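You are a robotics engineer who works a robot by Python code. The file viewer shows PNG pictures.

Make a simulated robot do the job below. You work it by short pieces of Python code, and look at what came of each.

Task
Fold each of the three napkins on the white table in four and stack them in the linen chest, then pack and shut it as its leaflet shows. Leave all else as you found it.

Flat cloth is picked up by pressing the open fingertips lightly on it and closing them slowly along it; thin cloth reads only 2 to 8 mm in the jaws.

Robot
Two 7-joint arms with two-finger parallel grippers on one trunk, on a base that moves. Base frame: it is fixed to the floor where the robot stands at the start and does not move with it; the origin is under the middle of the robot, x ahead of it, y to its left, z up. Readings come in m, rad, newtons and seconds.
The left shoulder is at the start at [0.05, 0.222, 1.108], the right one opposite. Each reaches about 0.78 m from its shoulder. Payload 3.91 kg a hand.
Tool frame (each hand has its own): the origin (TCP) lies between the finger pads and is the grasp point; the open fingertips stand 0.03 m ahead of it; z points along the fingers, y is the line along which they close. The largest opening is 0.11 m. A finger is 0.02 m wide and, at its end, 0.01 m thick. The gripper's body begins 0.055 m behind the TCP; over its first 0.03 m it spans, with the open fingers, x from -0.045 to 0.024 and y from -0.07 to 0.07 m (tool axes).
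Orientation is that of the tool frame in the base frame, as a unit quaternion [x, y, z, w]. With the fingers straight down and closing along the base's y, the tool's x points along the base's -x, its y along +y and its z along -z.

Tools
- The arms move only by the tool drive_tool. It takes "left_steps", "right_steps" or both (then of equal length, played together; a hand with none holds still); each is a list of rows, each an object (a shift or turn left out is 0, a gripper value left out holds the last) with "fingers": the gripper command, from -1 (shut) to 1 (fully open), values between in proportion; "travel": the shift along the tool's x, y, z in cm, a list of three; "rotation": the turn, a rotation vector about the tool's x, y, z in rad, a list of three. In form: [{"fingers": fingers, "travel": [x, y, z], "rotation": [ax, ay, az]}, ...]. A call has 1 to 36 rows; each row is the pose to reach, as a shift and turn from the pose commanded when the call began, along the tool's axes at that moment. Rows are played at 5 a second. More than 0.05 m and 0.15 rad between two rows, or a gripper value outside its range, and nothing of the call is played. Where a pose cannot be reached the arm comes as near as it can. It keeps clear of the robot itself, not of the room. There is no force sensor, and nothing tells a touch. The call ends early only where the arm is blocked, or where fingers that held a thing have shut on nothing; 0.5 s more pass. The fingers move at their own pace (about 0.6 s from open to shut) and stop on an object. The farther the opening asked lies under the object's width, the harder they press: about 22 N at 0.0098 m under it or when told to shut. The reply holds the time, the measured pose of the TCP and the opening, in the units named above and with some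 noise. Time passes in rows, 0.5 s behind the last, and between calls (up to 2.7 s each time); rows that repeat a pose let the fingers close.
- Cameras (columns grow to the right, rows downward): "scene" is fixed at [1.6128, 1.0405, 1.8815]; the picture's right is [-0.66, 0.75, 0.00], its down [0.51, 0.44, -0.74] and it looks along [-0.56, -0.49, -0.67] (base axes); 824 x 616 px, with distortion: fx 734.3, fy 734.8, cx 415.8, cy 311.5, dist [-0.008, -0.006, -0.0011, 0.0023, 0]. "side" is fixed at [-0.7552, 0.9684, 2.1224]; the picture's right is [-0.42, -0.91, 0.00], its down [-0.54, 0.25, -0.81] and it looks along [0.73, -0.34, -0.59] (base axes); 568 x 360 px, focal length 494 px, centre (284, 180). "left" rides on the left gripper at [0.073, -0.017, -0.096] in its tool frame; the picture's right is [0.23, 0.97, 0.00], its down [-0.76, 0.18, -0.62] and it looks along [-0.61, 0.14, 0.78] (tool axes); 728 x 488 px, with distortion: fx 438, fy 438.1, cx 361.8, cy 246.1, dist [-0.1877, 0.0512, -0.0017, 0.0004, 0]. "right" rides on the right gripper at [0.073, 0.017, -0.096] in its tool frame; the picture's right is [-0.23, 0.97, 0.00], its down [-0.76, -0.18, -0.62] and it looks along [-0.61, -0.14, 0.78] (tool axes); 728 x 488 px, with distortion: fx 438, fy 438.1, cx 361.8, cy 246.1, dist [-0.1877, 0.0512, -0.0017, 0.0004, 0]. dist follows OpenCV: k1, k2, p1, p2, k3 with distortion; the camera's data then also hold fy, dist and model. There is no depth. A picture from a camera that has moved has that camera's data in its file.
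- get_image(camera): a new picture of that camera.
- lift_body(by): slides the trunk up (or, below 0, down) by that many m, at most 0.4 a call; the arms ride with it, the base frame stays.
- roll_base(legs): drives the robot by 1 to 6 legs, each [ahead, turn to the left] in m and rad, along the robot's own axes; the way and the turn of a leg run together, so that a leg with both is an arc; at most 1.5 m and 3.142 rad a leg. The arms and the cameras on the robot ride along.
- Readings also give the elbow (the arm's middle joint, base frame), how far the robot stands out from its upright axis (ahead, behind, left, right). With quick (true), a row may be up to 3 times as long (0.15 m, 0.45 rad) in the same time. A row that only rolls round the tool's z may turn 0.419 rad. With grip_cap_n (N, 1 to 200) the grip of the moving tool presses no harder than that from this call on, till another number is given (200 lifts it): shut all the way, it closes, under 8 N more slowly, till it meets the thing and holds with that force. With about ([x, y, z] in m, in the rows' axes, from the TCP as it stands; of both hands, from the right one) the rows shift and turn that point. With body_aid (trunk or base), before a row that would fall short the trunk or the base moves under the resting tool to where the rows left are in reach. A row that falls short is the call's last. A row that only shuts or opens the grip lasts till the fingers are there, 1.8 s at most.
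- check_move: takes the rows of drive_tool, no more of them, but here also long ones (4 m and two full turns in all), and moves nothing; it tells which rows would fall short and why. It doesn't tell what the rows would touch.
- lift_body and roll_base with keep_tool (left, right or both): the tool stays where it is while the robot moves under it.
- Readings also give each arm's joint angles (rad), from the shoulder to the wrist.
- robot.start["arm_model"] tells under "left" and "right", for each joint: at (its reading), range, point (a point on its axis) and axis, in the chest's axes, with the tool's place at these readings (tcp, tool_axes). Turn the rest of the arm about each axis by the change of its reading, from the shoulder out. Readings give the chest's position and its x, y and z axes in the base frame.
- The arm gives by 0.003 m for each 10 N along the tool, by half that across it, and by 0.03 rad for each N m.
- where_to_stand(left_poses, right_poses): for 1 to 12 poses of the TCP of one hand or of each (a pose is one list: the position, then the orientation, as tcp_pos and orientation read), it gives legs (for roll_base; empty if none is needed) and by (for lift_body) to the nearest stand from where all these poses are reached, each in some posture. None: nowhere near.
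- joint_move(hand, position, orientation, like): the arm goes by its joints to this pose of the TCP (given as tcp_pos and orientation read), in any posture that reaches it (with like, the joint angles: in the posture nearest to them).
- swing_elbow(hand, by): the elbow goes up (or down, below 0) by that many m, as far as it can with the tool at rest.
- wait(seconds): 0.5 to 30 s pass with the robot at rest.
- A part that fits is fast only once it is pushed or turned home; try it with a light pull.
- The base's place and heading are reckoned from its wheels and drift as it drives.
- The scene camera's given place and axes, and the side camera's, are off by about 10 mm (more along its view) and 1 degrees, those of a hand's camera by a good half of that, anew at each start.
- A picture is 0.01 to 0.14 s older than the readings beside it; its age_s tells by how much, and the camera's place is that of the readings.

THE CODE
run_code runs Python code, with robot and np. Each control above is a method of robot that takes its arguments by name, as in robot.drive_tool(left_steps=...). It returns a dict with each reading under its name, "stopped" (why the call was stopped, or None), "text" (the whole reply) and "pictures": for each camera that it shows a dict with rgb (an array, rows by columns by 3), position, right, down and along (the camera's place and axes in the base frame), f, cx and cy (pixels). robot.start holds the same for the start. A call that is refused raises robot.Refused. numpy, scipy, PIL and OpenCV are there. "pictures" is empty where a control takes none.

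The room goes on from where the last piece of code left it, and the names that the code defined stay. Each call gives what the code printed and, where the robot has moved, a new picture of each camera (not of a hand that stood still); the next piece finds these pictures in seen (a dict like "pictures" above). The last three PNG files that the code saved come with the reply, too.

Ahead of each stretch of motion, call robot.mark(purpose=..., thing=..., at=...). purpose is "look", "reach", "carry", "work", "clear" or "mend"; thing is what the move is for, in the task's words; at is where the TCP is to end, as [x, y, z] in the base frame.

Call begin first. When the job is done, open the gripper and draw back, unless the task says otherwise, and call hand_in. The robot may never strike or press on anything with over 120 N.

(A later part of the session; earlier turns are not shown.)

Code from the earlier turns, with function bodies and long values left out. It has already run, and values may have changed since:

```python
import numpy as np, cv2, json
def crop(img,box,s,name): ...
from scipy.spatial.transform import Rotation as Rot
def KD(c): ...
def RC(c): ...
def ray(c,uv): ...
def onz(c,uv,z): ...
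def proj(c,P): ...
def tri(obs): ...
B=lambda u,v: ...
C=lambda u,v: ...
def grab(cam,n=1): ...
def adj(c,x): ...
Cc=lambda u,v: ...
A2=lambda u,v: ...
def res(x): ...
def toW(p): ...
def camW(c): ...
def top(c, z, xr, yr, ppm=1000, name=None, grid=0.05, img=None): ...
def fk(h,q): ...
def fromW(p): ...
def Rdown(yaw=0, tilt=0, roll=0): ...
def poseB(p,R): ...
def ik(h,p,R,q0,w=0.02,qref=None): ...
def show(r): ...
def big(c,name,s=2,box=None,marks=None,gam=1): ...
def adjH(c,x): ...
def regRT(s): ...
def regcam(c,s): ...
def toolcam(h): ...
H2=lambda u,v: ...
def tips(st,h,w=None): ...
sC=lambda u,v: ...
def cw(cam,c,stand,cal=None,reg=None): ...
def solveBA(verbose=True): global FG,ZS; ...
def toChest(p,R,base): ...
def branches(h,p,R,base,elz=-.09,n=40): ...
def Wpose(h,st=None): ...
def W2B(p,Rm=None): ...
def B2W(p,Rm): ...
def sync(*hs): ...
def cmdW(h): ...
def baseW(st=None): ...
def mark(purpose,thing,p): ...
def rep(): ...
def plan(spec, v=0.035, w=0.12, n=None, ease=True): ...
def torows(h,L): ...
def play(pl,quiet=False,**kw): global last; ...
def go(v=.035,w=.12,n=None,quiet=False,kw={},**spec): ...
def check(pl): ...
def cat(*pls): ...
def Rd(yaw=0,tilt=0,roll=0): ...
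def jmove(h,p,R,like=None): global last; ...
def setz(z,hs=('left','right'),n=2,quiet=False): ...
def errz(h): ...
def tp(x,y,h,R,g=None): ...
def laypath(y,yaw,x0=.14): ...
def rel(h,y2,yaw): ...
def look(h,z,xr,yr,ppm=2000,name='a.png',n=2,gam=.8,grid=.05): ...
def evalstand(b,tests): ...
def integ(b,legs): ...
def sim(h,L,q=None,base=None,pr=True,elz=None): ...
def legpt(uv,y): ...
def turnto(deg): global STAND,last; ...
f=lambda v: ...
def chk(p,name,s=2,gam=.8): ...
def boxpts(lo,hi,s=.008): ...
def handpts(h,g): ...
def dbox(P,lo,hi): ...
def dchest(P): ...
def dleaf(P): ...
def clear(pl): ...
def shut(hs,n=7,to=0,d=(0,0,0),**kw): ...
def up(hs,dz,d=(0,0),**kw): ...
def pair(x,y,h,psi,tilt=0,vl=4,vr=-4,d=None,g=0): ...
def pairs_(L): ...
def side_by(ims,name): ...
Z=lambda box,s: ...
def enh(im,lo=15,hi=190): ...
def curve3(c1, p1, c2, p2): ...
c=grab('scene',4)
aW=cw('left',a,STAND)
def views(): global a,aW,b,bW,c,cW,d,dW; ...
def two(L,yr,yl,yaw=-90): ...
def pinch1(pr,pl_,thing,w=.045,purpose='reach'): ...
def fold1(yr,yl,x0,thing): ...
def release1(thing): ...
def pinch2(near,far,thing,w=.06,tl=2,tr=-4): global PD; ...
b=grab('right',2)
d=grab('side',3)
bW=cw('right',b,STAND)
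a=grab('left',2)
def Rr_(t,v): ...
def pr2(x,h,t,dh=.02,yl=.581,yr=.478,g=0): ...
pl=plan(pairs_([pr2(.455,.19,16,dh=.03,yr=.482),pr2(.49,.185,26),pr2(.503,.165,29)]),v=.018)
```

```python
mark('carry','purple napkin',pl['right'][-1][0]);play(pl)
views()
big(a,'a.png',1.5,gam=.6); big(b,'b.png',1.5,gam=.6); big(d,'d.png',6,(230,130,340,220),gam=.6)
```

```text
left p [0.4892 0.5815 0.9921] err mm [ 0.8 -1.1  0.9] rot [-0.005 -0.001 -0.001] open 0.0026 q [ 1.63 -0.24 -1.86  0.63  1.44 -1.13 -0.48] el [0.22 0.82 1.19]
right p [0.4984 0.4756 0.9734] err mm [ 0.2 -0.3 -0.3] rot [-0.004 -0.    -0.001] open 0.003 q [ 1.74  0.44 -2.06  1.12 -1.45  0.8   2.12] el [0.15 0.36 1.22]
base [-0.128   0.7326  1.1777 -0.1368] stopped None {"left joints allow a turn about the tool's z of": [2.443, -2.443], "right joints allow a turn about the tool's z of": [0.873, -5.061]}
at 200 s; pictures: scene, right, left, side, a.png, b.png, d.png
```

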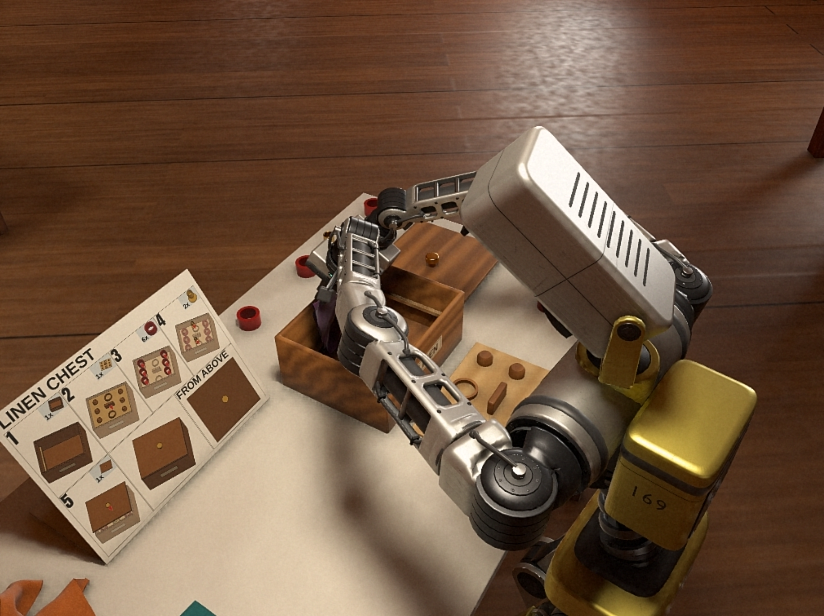

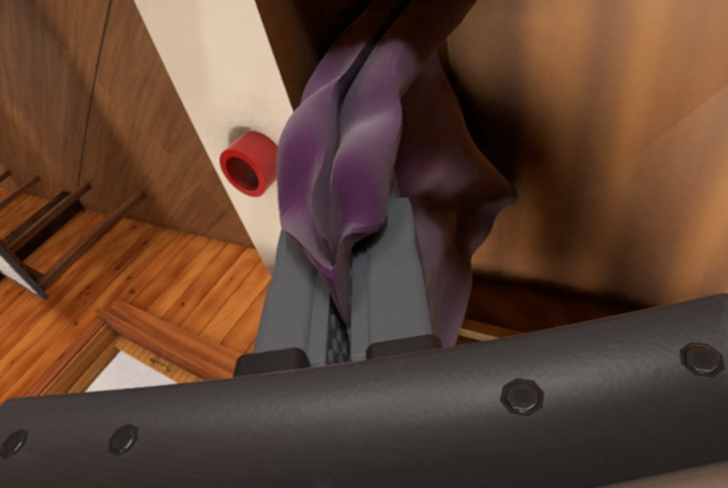

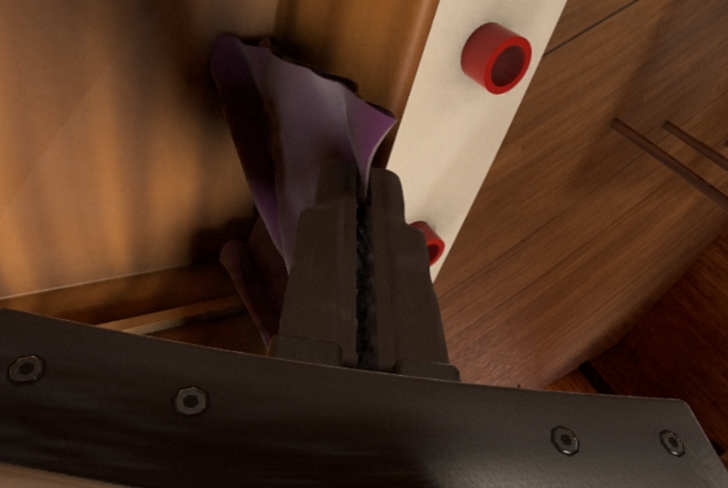

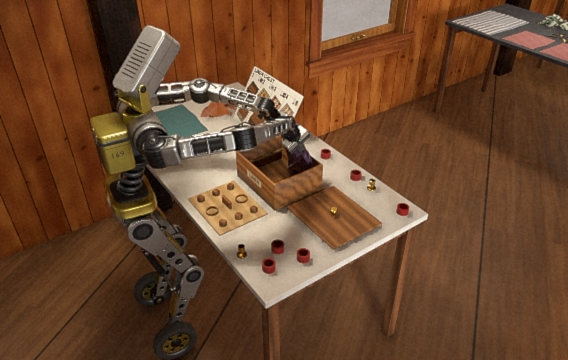

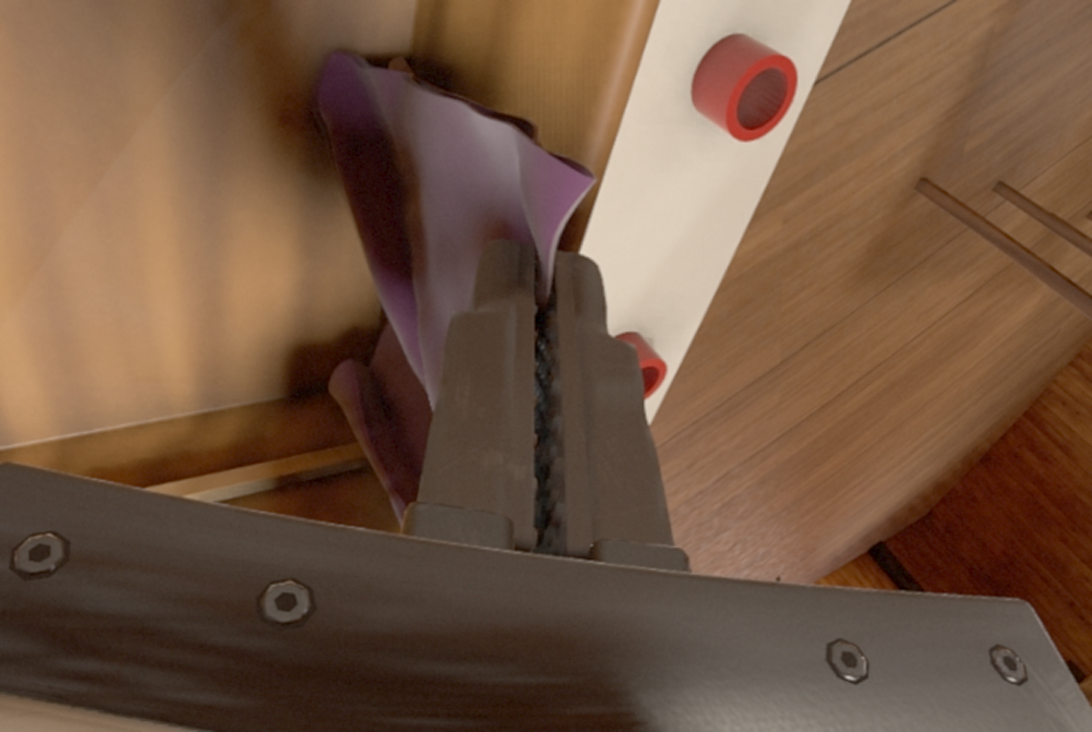

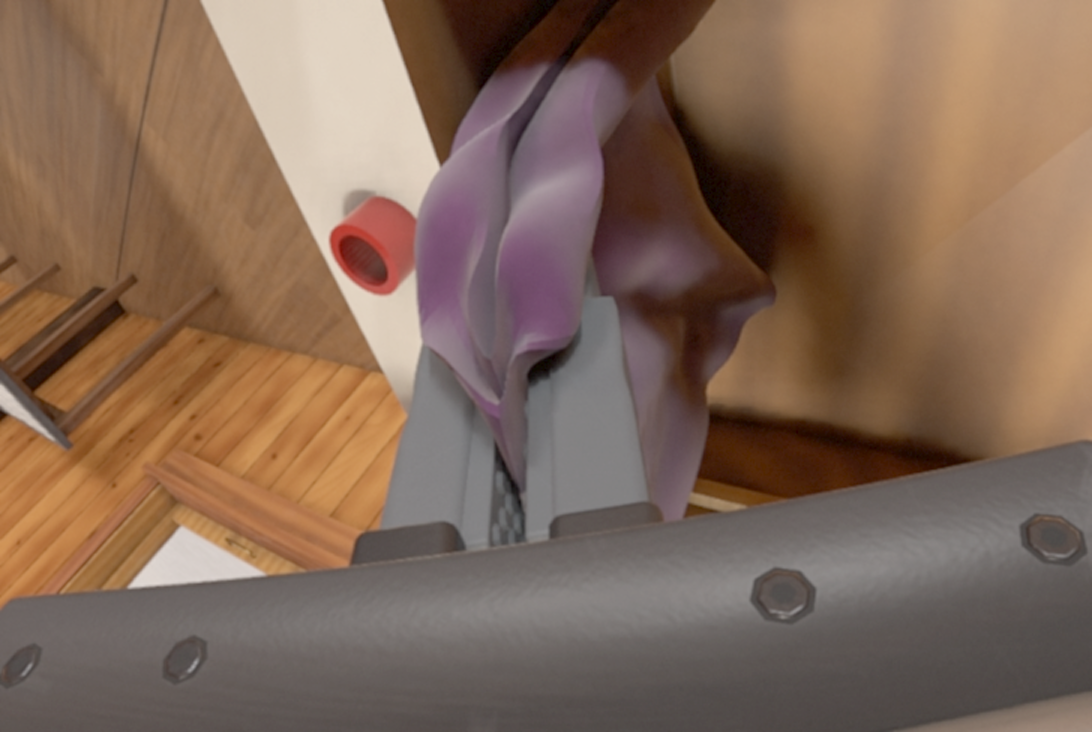

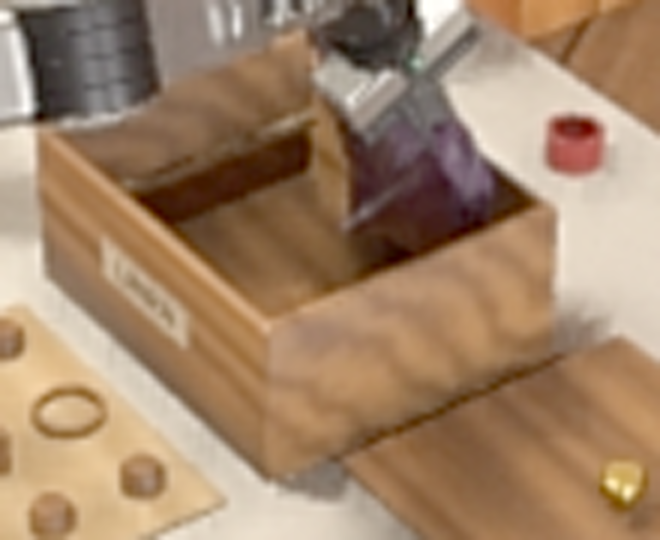

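```python
def pr3(x,h,t,dx,dz,yl=.581,yr=.478,g=0):
    R=pair(x,.528,h,-90,t,3,-4,g=g)['left'][1]
    return {'left':tp(x,yl,h,R,g),'right':tp(x+dx,yr,h+dz,Rr_(t,-4),g)}
pl=plan(pairs_([pr3(.506,.145,30,.008,-.017),pr3(.47,.128,21,.012,-.017),pr3(.42,.103,10,.014,-.014),pr3(.375,.074,0,.018,-.008),pr3(.352,.064,-2,.02,-.002)]),v=.016);check(pl);clear(pl)
mark('carry','purple napkin',pl['right'][-1][0]);play(pl)
views()
big(a,'a.png',1.5,gam=.6); big(b,'b.png',1.5,gam=.6); big(d,'d.png',6,(230,130,340,220),gam=.6)
```

```text
13 every row is in reach
{'hh': (0.0238, 12), 'ch': (0.0113, 1), 'leaf': (0.1252, 1), 'zmin': (0.861, 12)}
left p [0.3537 0.5802 0.8963] err mm [ 0.6 -2.4  2.4] rot [-0.009 -0.004  0.002] open 0.0026 q [ 1.47 -0.16 -1.78  0.87  1.67 -1.32 -0.42] el [0.23 0.84 1.14]
right p [0.372  0.4784 0.8902] err mm [-1.1  2.4 -1.7] rot [-0.004 -0.001  0.002] open 0.003 q [ 1.68  0.49 -2.12  1.25 -1.23  1.13  2.08] el [0.14 0.35 1.2 ]
base [-0.1278  0.7327  1.1777 -0.1368] stopped None {"left joints allow a turn about the tool's z of": [2.443, -3.491], "right joints allow a turn about the tool's z of": [1.047, -5.061]}
at 203 s; pictures: scene, right, left, side, a.png, b.png, d.png
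```

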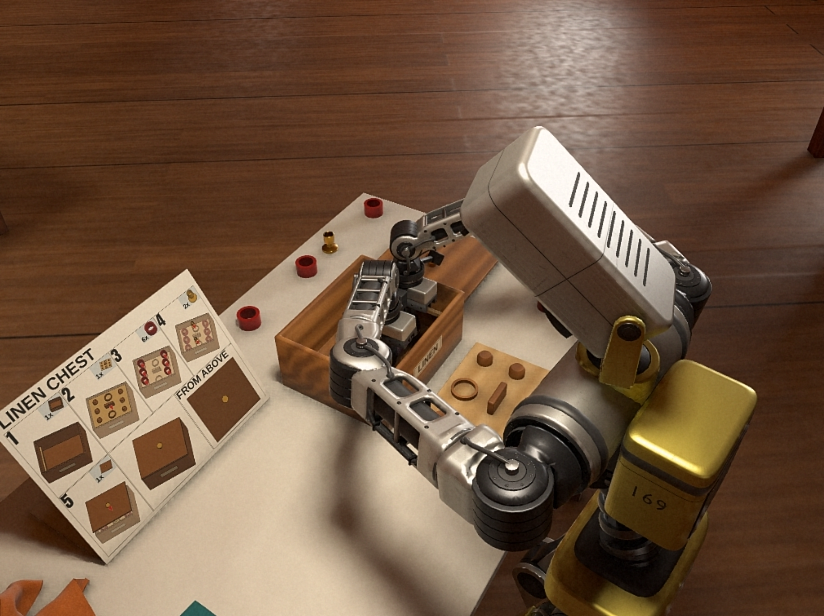

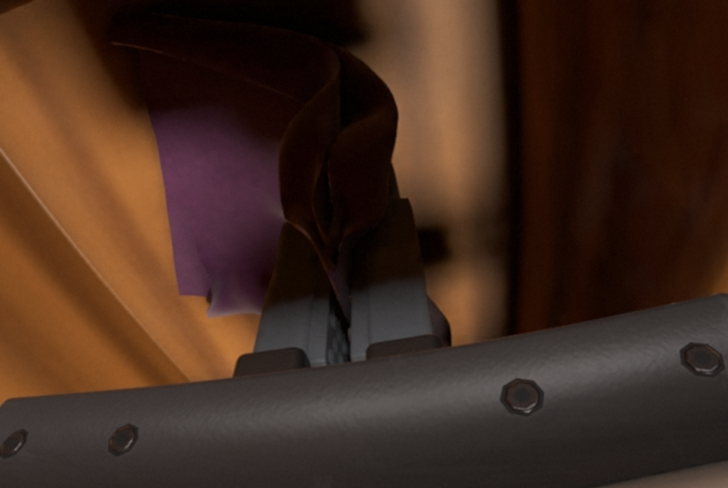

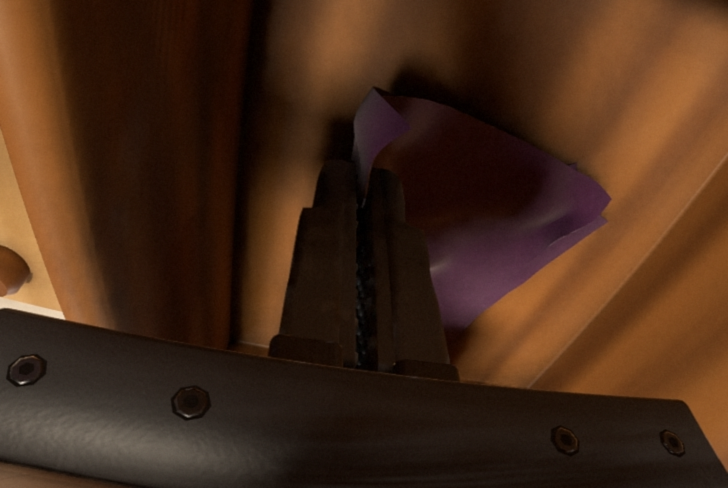

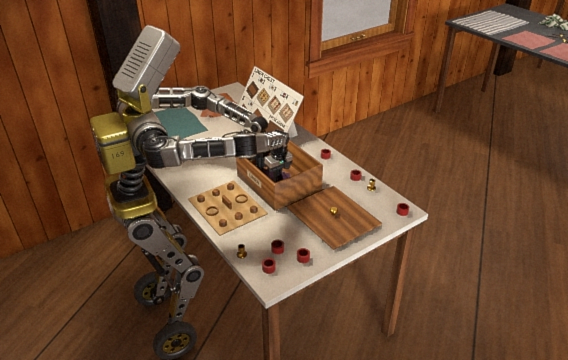

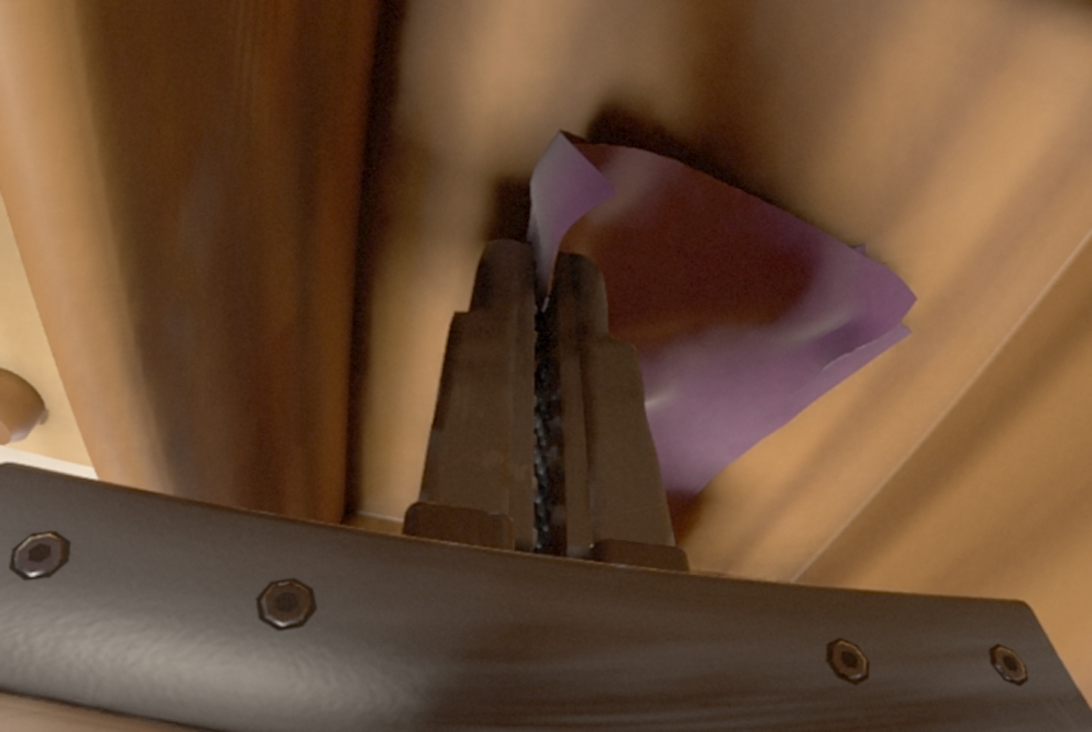

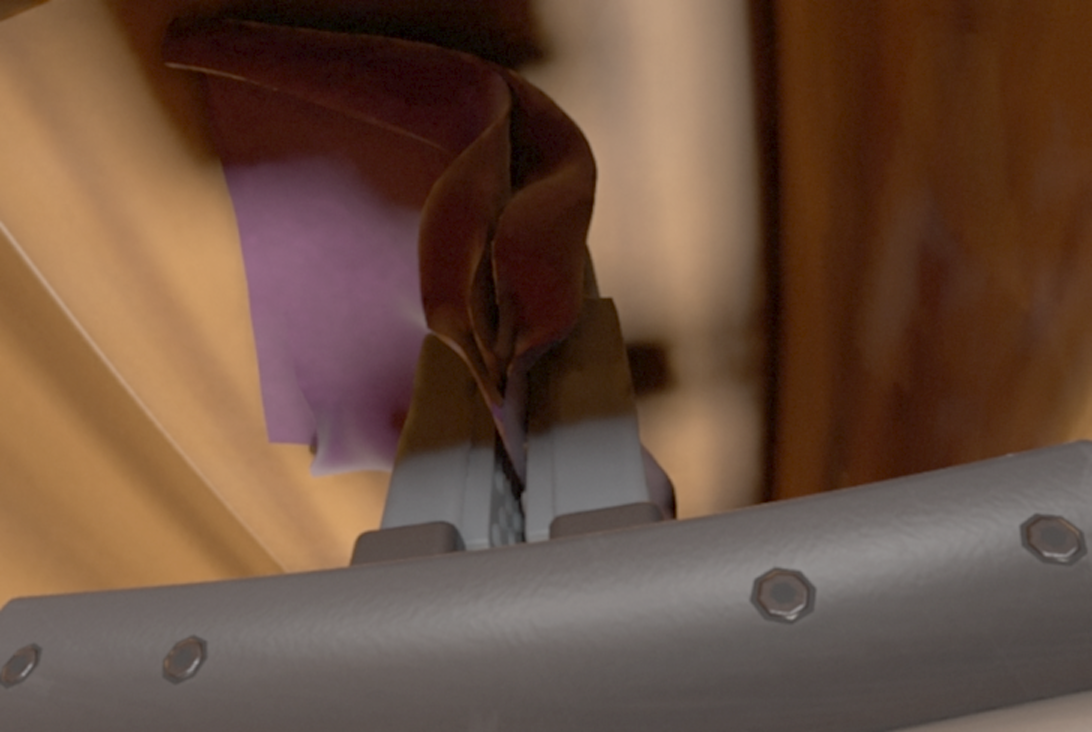

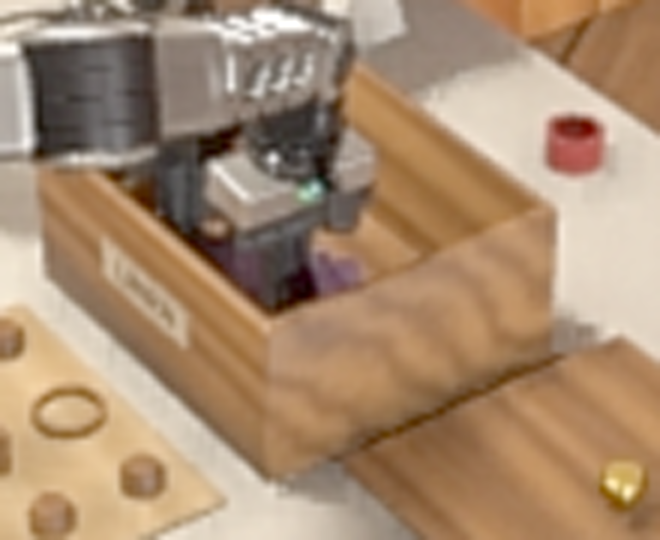

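```python
A=look('left',.810,(.29,.55),(.39,.68),2500,'a.png',gam=.5,grid=.025)
B=look('right',.810,(.29,.55),(.39,.68),2500,'b.png',gam=.5,grid=.025)
```

```text
at 203 s; pictures: a.png, b.png
```

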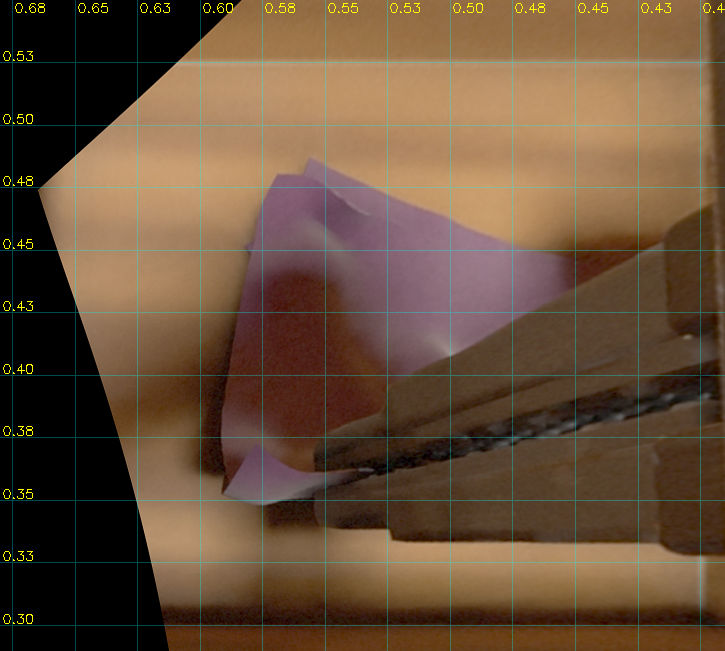

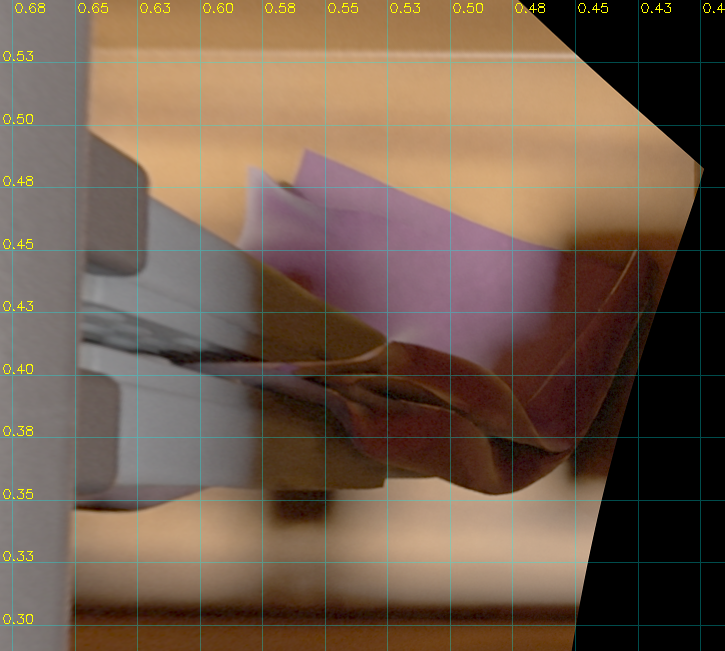

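```python
pl=plan(pairs_([pr3(.352,.063,-2,.021,-.001,yl=.579,yr=.480,g=.026),pr3(.343,.068,-3,.008,-.001,yl=.582,yr=.476,g=.03),pr3(.345,.10,-3,0,0,yl=.587,yr=.472,g=.03),pr3(.385,.14,0,0,0,yl=.59,yr=.468,g=.03)]),v=[.001,.01,.018,.025],n=9);check(pl);clear(pl)
for r_ in pl['right']: print(np.round(r_[0],3),round(r_[2],3))
```

```text
9 every row is in reach
{'hh': (0.0201, 1), 'ch': (0.0139, 4), 'leaf': (0.1734, 1), 'zmin': (0.8606, 1)}
[0.374 0.477 0.892] 0.006
[0.374 0.478 0.892] 0.019
[0.372 0.478 0.892] 0.027
[0.359 0.476 0.894] 0.029
[0.351 0.473 0.9  ] 0.03
[0.347 0.471 0.921] 0.03
[0.35  0.469 0.941] 0.03
[0.371 0.467 0.96 ] 0.03
[0.385 0.466 0.97 ] 0.03
at 203 s; pictures: scene, side
```

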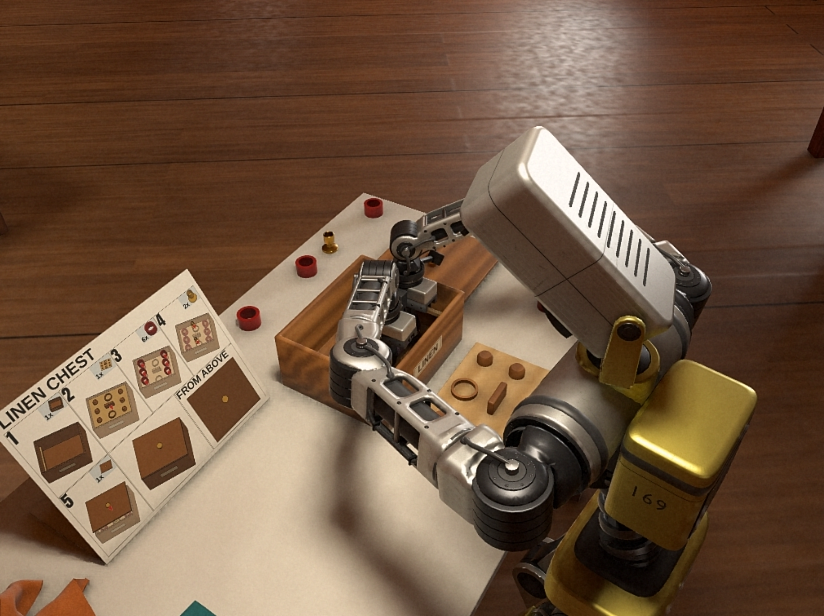

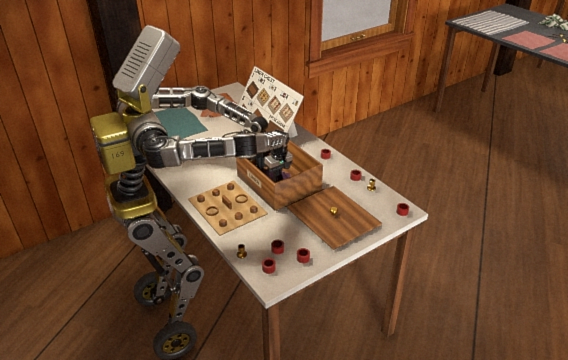

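```python
pl={h:v[:5] for h,v in pl.items()}
mark('clear','purple napkin',pl['right'][-1][0]);play(pl)
views()
big(a,'a.png',1.5,gam=.55); big(b,'b.png',1.5,gam=.55); big(d,'d.png',6,(230,130,340,220),gam=.6)
```

```text
left p [0.3455 0.5835 0.9019] err mm [ 0.8 -0.9  1.1] rot [ 0.001 -0.003 -0.004] open 0.0296 q [ 1.48 -0.14 -1.77  0.92  1.68 -1.34 -0.4 ] el [0.23 0.85 1.15]
right p [0.3513 0.473  0.9   ] err mm [ 0.3 -0.2  0.1] rot [-0.003 -0.005  0.001] open 0.03 q [ 1.72  0.56 -2.13  1.37 -1.24  1.14  2.13] el [0.13 0.33 1.21]
base [-0.1277  0.7327  1.1777 -0.1368] stopped None {"left joints allow a turn about the tool's z of": [2.618, -3.316], "right joints allow a turn about the tool's z of": [1.047, -5.061]}
at 205 s; pictures: scene, right, left, side, a.png, b.png, d.png
```

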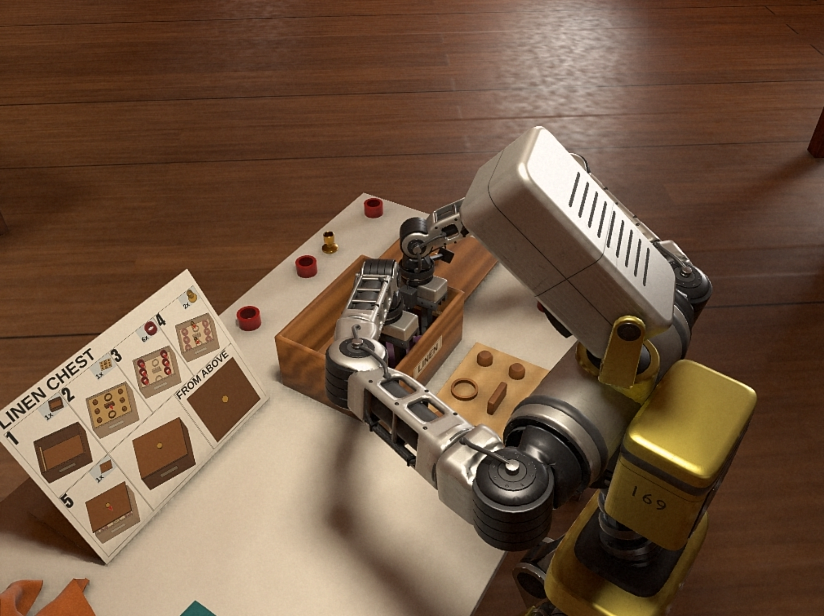

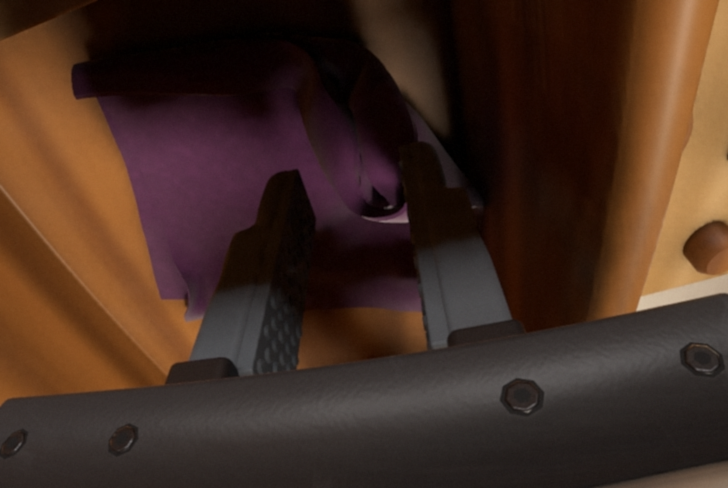

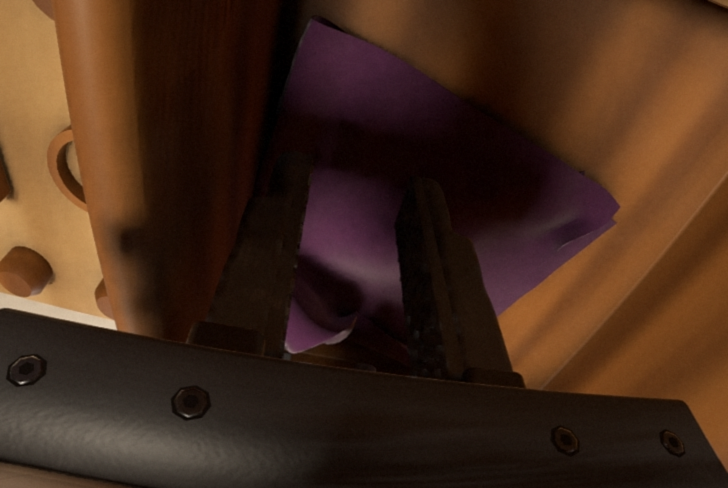

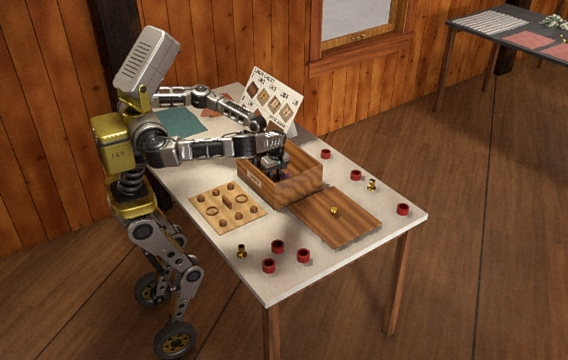

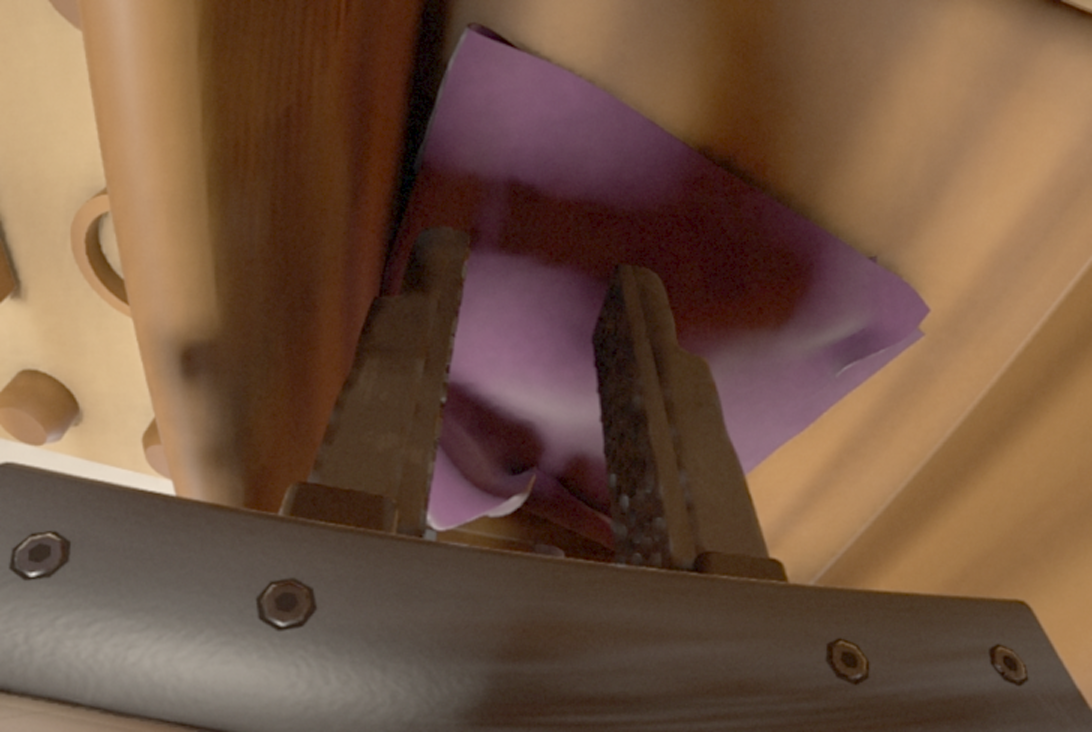

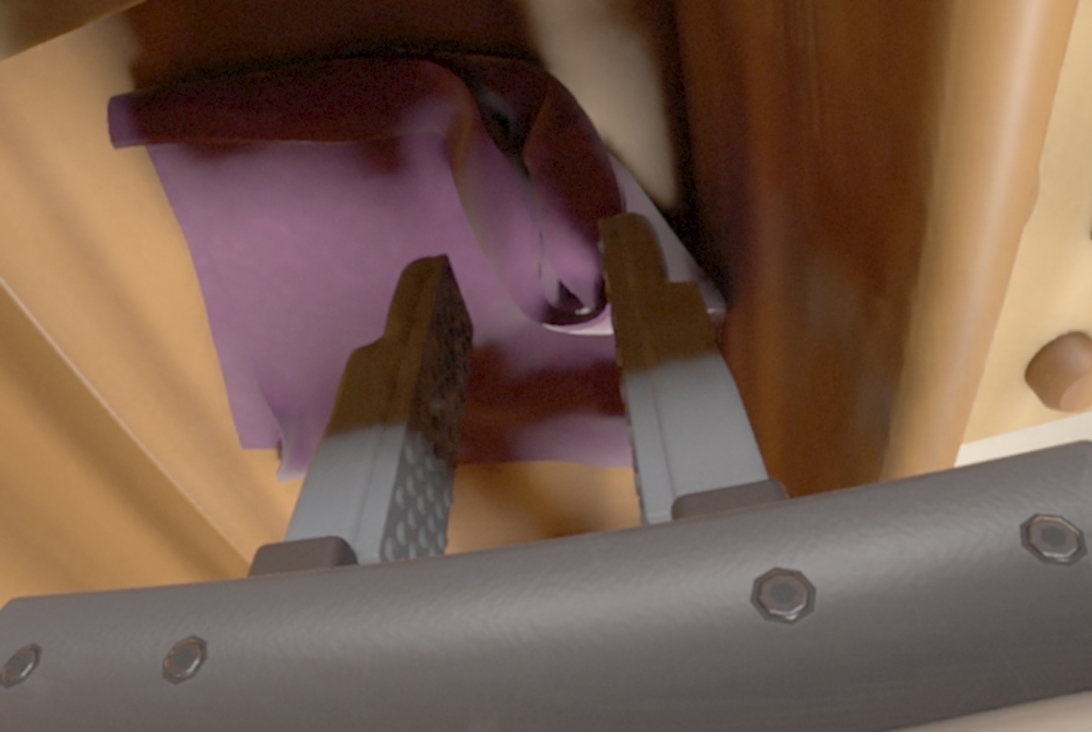

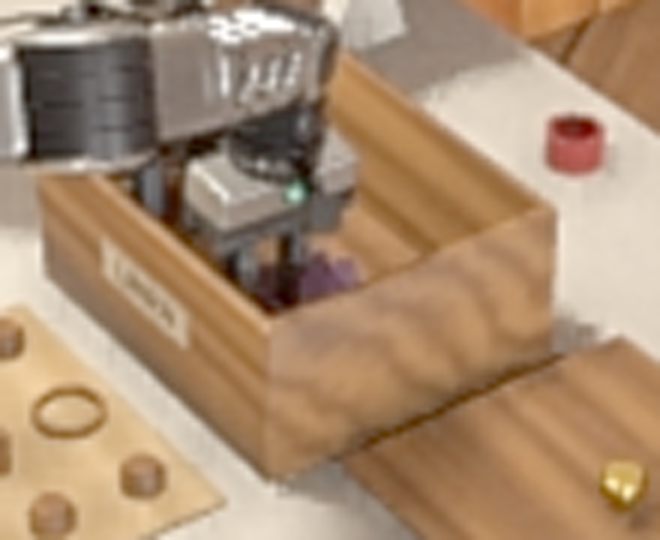

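```python
A=look('left',.812,(.28,.55),(.39,.68),2500,'a.png',gam=.5,grid=.025)
B=look('right',.812,(.28,.55),(.39,.68),2500,'b.png',gam=.5,grid=.025)
b=grab('right',5);big(b,'c.png',4,(220,10,520,260),gam=.4)
print(tri([(aW,np.array([530,490])/1.5),(bW,np.array([570,332])/1.5)]) if 1 else 0)
```

```text
(array([0.3521, 0.5006, 0.8607]), [0.0063, 0.0063])
at 205 s; pictures: a.png, b.png, c.png
```

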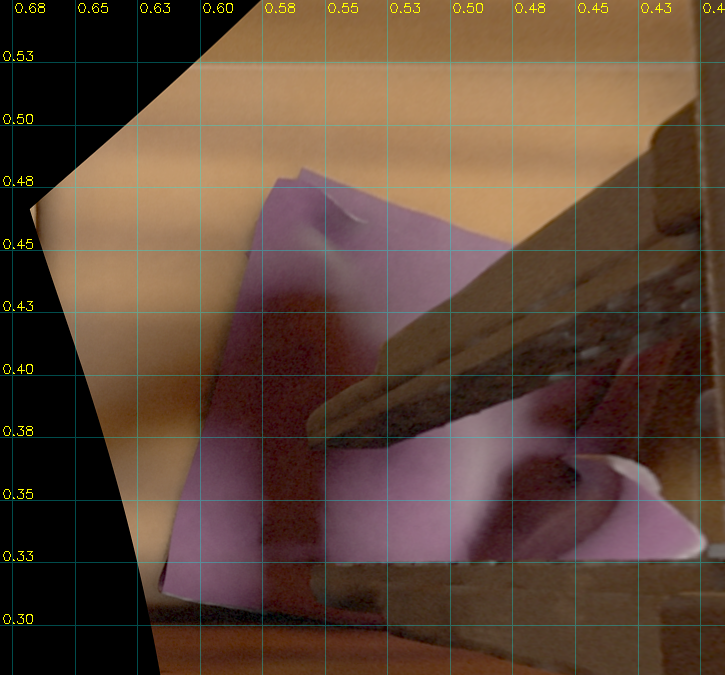

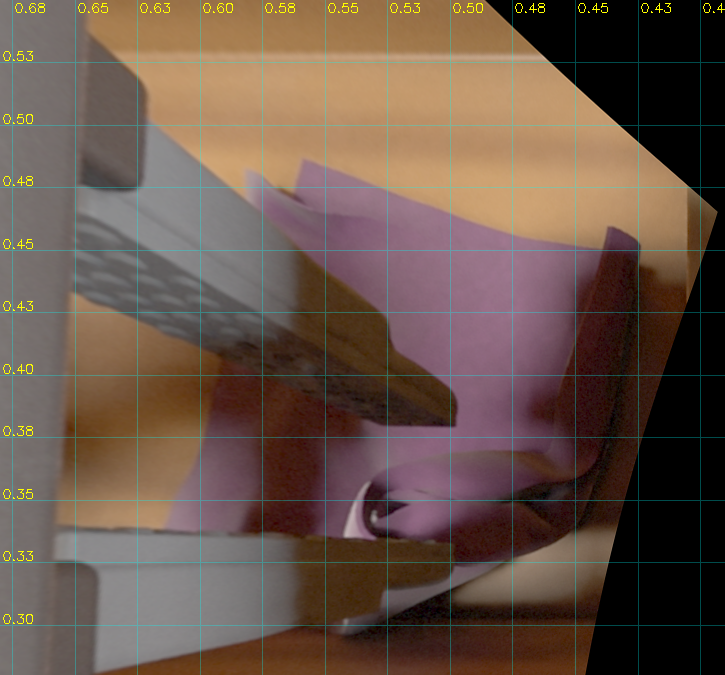

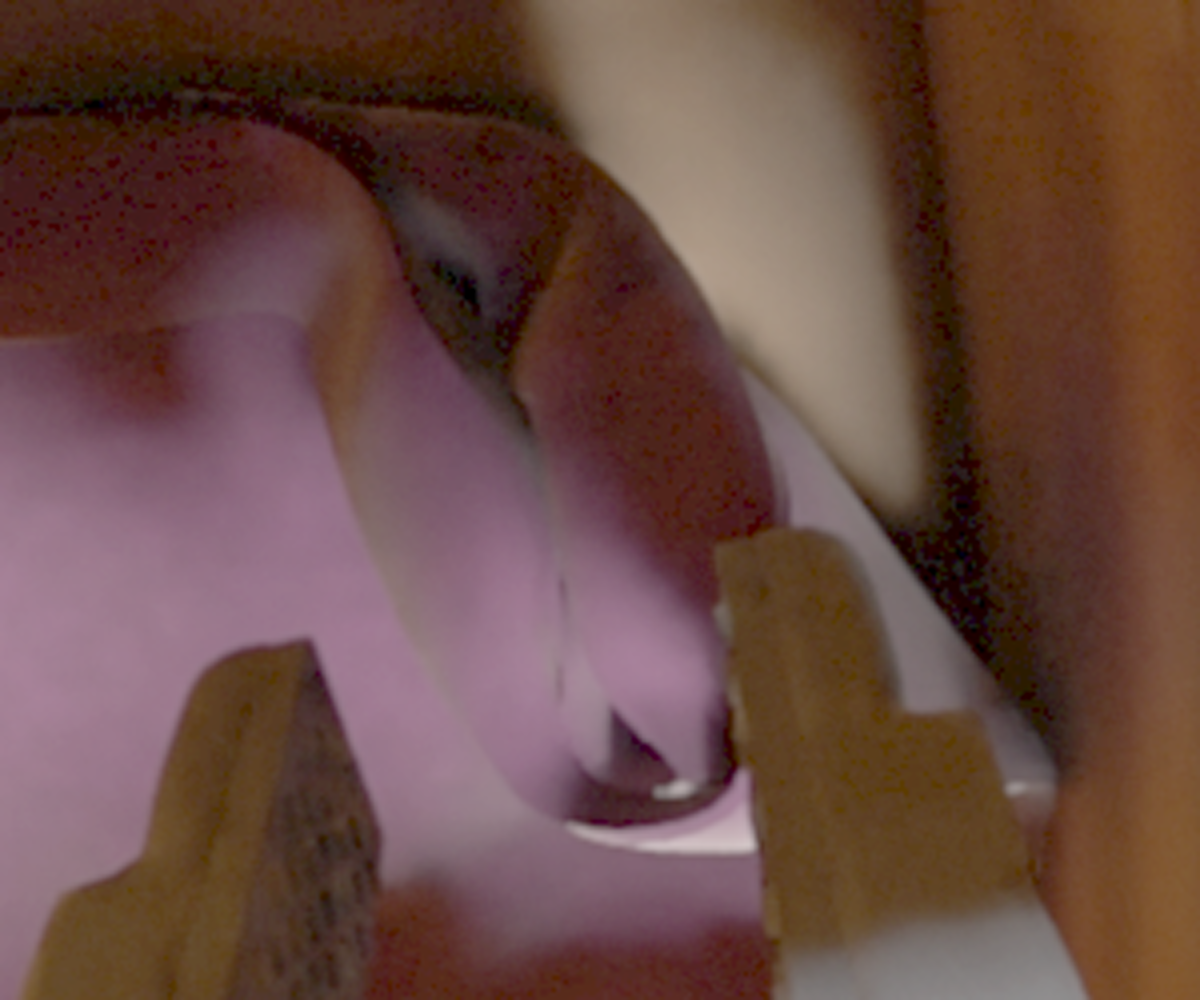

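```python
Ry_=lambda t:Rot.from_euler('y',-np.radians(t)).as_matrix()
Rz_=lambda p:Rot.from_euler('z',np.radians(p)).as_matrix()
RL_=lambda psi,t=0,v=0:Ry_(t)@Rz_(psi)@Rd(0,v)
RR_=lambda psi,t=0,v=0:Ry_(t)@Rz_(psi)@Rd(-180,v)
hp=0.0095
spec=dict(left=[tp(.39,.574,.068,RL_(-95,0,3),.04),tp(.397,.562,.03,RL_(-97,0,4),.045),tp(.397,.562,hp,RL_(-97,0,4),.045),tp(.43,.578,hp,RL_(-85,0,2),.045)],
 right=[tp(.385,.465,.075,RR_(-90,-3,-4),.02),tp(.388,.458,.04,RR_(-90,-7,-6),0.003),tp(.385,.458,.032,RR_(-90,-9,-6),0.003),tp(.37,.466,.028,RR_(-90,-14,-6),0.003)])
pl=plan(spec,v=[.02,.02,.008,.008]);check(pl);clear(pl)
for i in range(len(pl['left'])):
    clear({h:pl[h][i:i+1] for h in pl})
print(robot.start['arm_model']['right'].keys() if isinstance(robot.start['arm_model']['right'],dict) else robot.start['arm_model']['right'])
```

```text
13 left hand would fall short: row 5, 6, 7, 8, 9, 10, 11, 12, 13 (row 5: joint 2 at its end (1 is at the shoulder); short by 0.019 m and 0.017 rad; no clear posture reaches the last pose from here; it does with the base 0.1 m ahead and 0.0 to the left; it does with the tool turned by [-0.454, 0.244, 0.017] rad about the base axes; with body_aid the robot looks for a place from which the rows are in reach)
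{'hh': (0.0212, 4), 'ch': (-0.0039, 11), 'leaf': (0.1048, 12), 'zmin': (0.8088, 7)}
{'hh': (0.0278, 0), 'ch': (0.0237, 0), 'leaf': (0.172, 0), 'zmin': (0.8692, 0)}
{'hh': (0.0263, 0), 'ch': (0.0246, 0), 'leaf': (0.1534, 0), 'zmin': (0.8687, 0)}
{'hh': (0.0242, 0), 'ch': (0.0279, 0), 'leaf': (0.141, 0), 'zmin': (0.8673, 0)}
{'hh': (0.0227, 0), 'ch': (0.02, 0), 'leaf': (0.131, 0), 'zmin': (0.8509, 0)}
{'hh': (0.0212, 0), 'ch': (-0.0004, 0), 'leaf': (0.1319, 0), 'zmin': (0.8301, 0)}
{'hh': (0.0216, 0), 'ch': (-0.0011, 0), 'leaf': (0.1314, 0), 'zmin': (0.8194, 0)}
{'hh': (0.0219, 0), 'ch': (-0.0017, 0), 'leaf': (0.131, 0), 'zmin': (0.8112, 0)}
{'hh': (0.0225, 0), 'ch': (-0.002, 0), 'leaf': (0.1301, 0), 'zmin': (0.8088, 0)}
{'hh': (0.0251, 0), 'ch': (-0.0013, 0), 'leaf': (0.1269, 0), 'zmin': (0.8089, 0)}
{'hh': (0.0293, 0), 'ch': (-0.0009, 0), 'leaf': (0.1218, 0), 'zmin': (0.8089, 0)}
{'hh': (0.0314, 0), 'ch': (-0.003, 0), 'leaf': (0.1155, 0), 'zmin': (0.809, 0)}
{'hh': (0.0297, 0), 'ch': (-0.0039, 0), 'leaf': (0.1085, 0), 'zmin': (0.8091, 0)}
{'hh': (0.0292, 0), 'ch': (-0.0033, 0), 'leaf': (0.1048, 0), 'zmin': (0.8092, 0)}
dict_keys(['at', 'range', 'point', 'axis', 'slides', 'tcp', 'tool_axes'])
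at 205 s; pictures: scene, side
```

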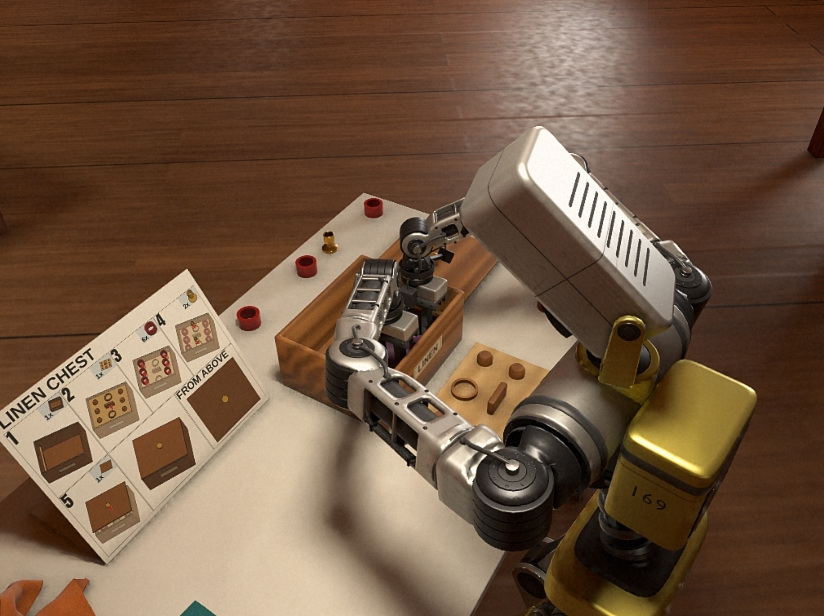

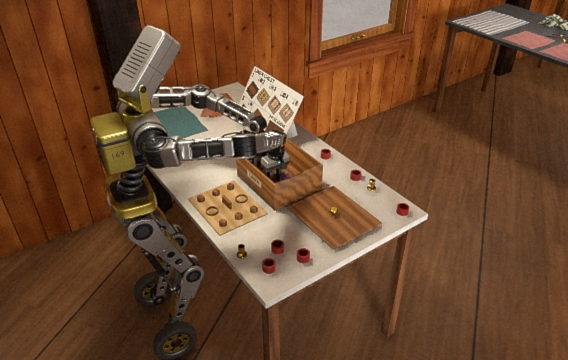

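```python
spec=dict(left=[tp(.355,.60,.125,RL_(-90,0,3),.04),tp(.35,.66,.185,RL_(-90,2,0),.05),tp(.32,.76,.20,RL_(-90,3,0),.06),tp(.30,.80,.20,RL_(-90,3,0),.06)],
 right=[tp(.375,.474,.085,RR_(-91,-1,-2),.035),tp(.402,.495,.065,RR_(-95,0,3),.04),tp(.40,.505,.028,RR_(-96,0,6),.04),tp(.40,.505,.0115,RR_(-96,0,6),.04)])
pl=plan(spec,v=[.025,.03,.03,.02]);check(pl);clear(pl)
sp2=plan(dict(right=[tp(.444,.524,.0115,RR_(-84,0,6),.04)]))
print([np.round(r_[0],3) for r_ in pl['right']])
```

```text
12 every row is in reach
{'hh': (0.0297, 0), 'ch': (0.0163, 0), 'leaf': (0.1598, 10), 'zmin': (0.8105, 11)}
[array([0.356, 0.473, 0.906]), array([0.367, 0.473, 0.913]), array([0.377, 0.473, 0.915]), array([0.389, 0.48 , 0.91 ]), array([0.4  , 0.491, 0.901]), array([0.402, 0.498, 0.892]), array([0.402, 0.503, 0.882]), array([0.401, 0.506, 0.87 ]), array([0.4  , 0.508, 0.86 ]), array([0.4  , 0.508, 0.852]), array([0.4  , 0.508, 0.845]), array([0.4  , 0.508, 0.841])]
at 205 s; pictures: scene, side
```

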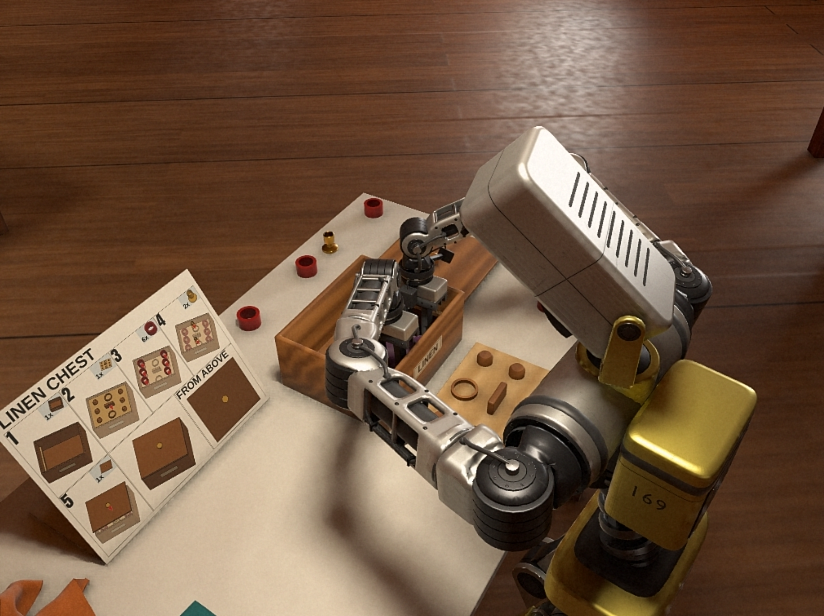

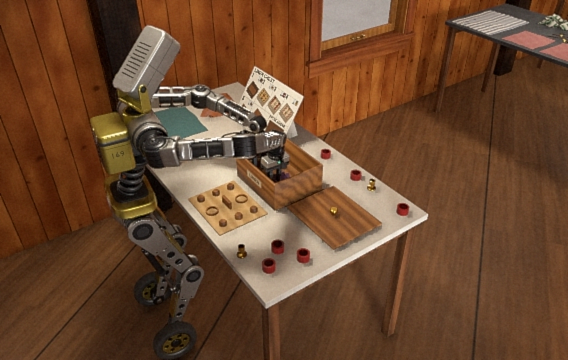

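```python
mark('reach','purple napkin',pl['right'][-1][0]);play(pl)
views()
big(b,'b.png',1.5,gam=.55); big(c,'c.png',5,(260,240,480,440),gam=.6)
```

```text
left p [0.2992 0.7997 1.0303] err mm [ 0.8 -0.3  0.3] rot [-0.005  0.001 -0.003] open 0.0596 q [ 1.82  0.66 -1.72  1.91  1.7  -1.49 -0.2 ] el [0.21 1.08 1.23]
right p [0.4011 0.5082 0.8417] err mm [0.8 0.1 0.4] rot [ 0.002 -0.001  0.001] open 0.0392 q [ 1.57  0.24 -2.18  1.01 -1.31  1.13  2.26] el [0.17 0.41 1.16]
base [-0.128   0.7326  1.1766 -0.1368] stopped None {"left joints allow a turn about the tool's z of": [2.793, -3.142], "right joints allow a turn about the tool's z of": [0.698, -5.236]}
at 208 s; pictures: scene, right, left, side, b.png, c.png
```

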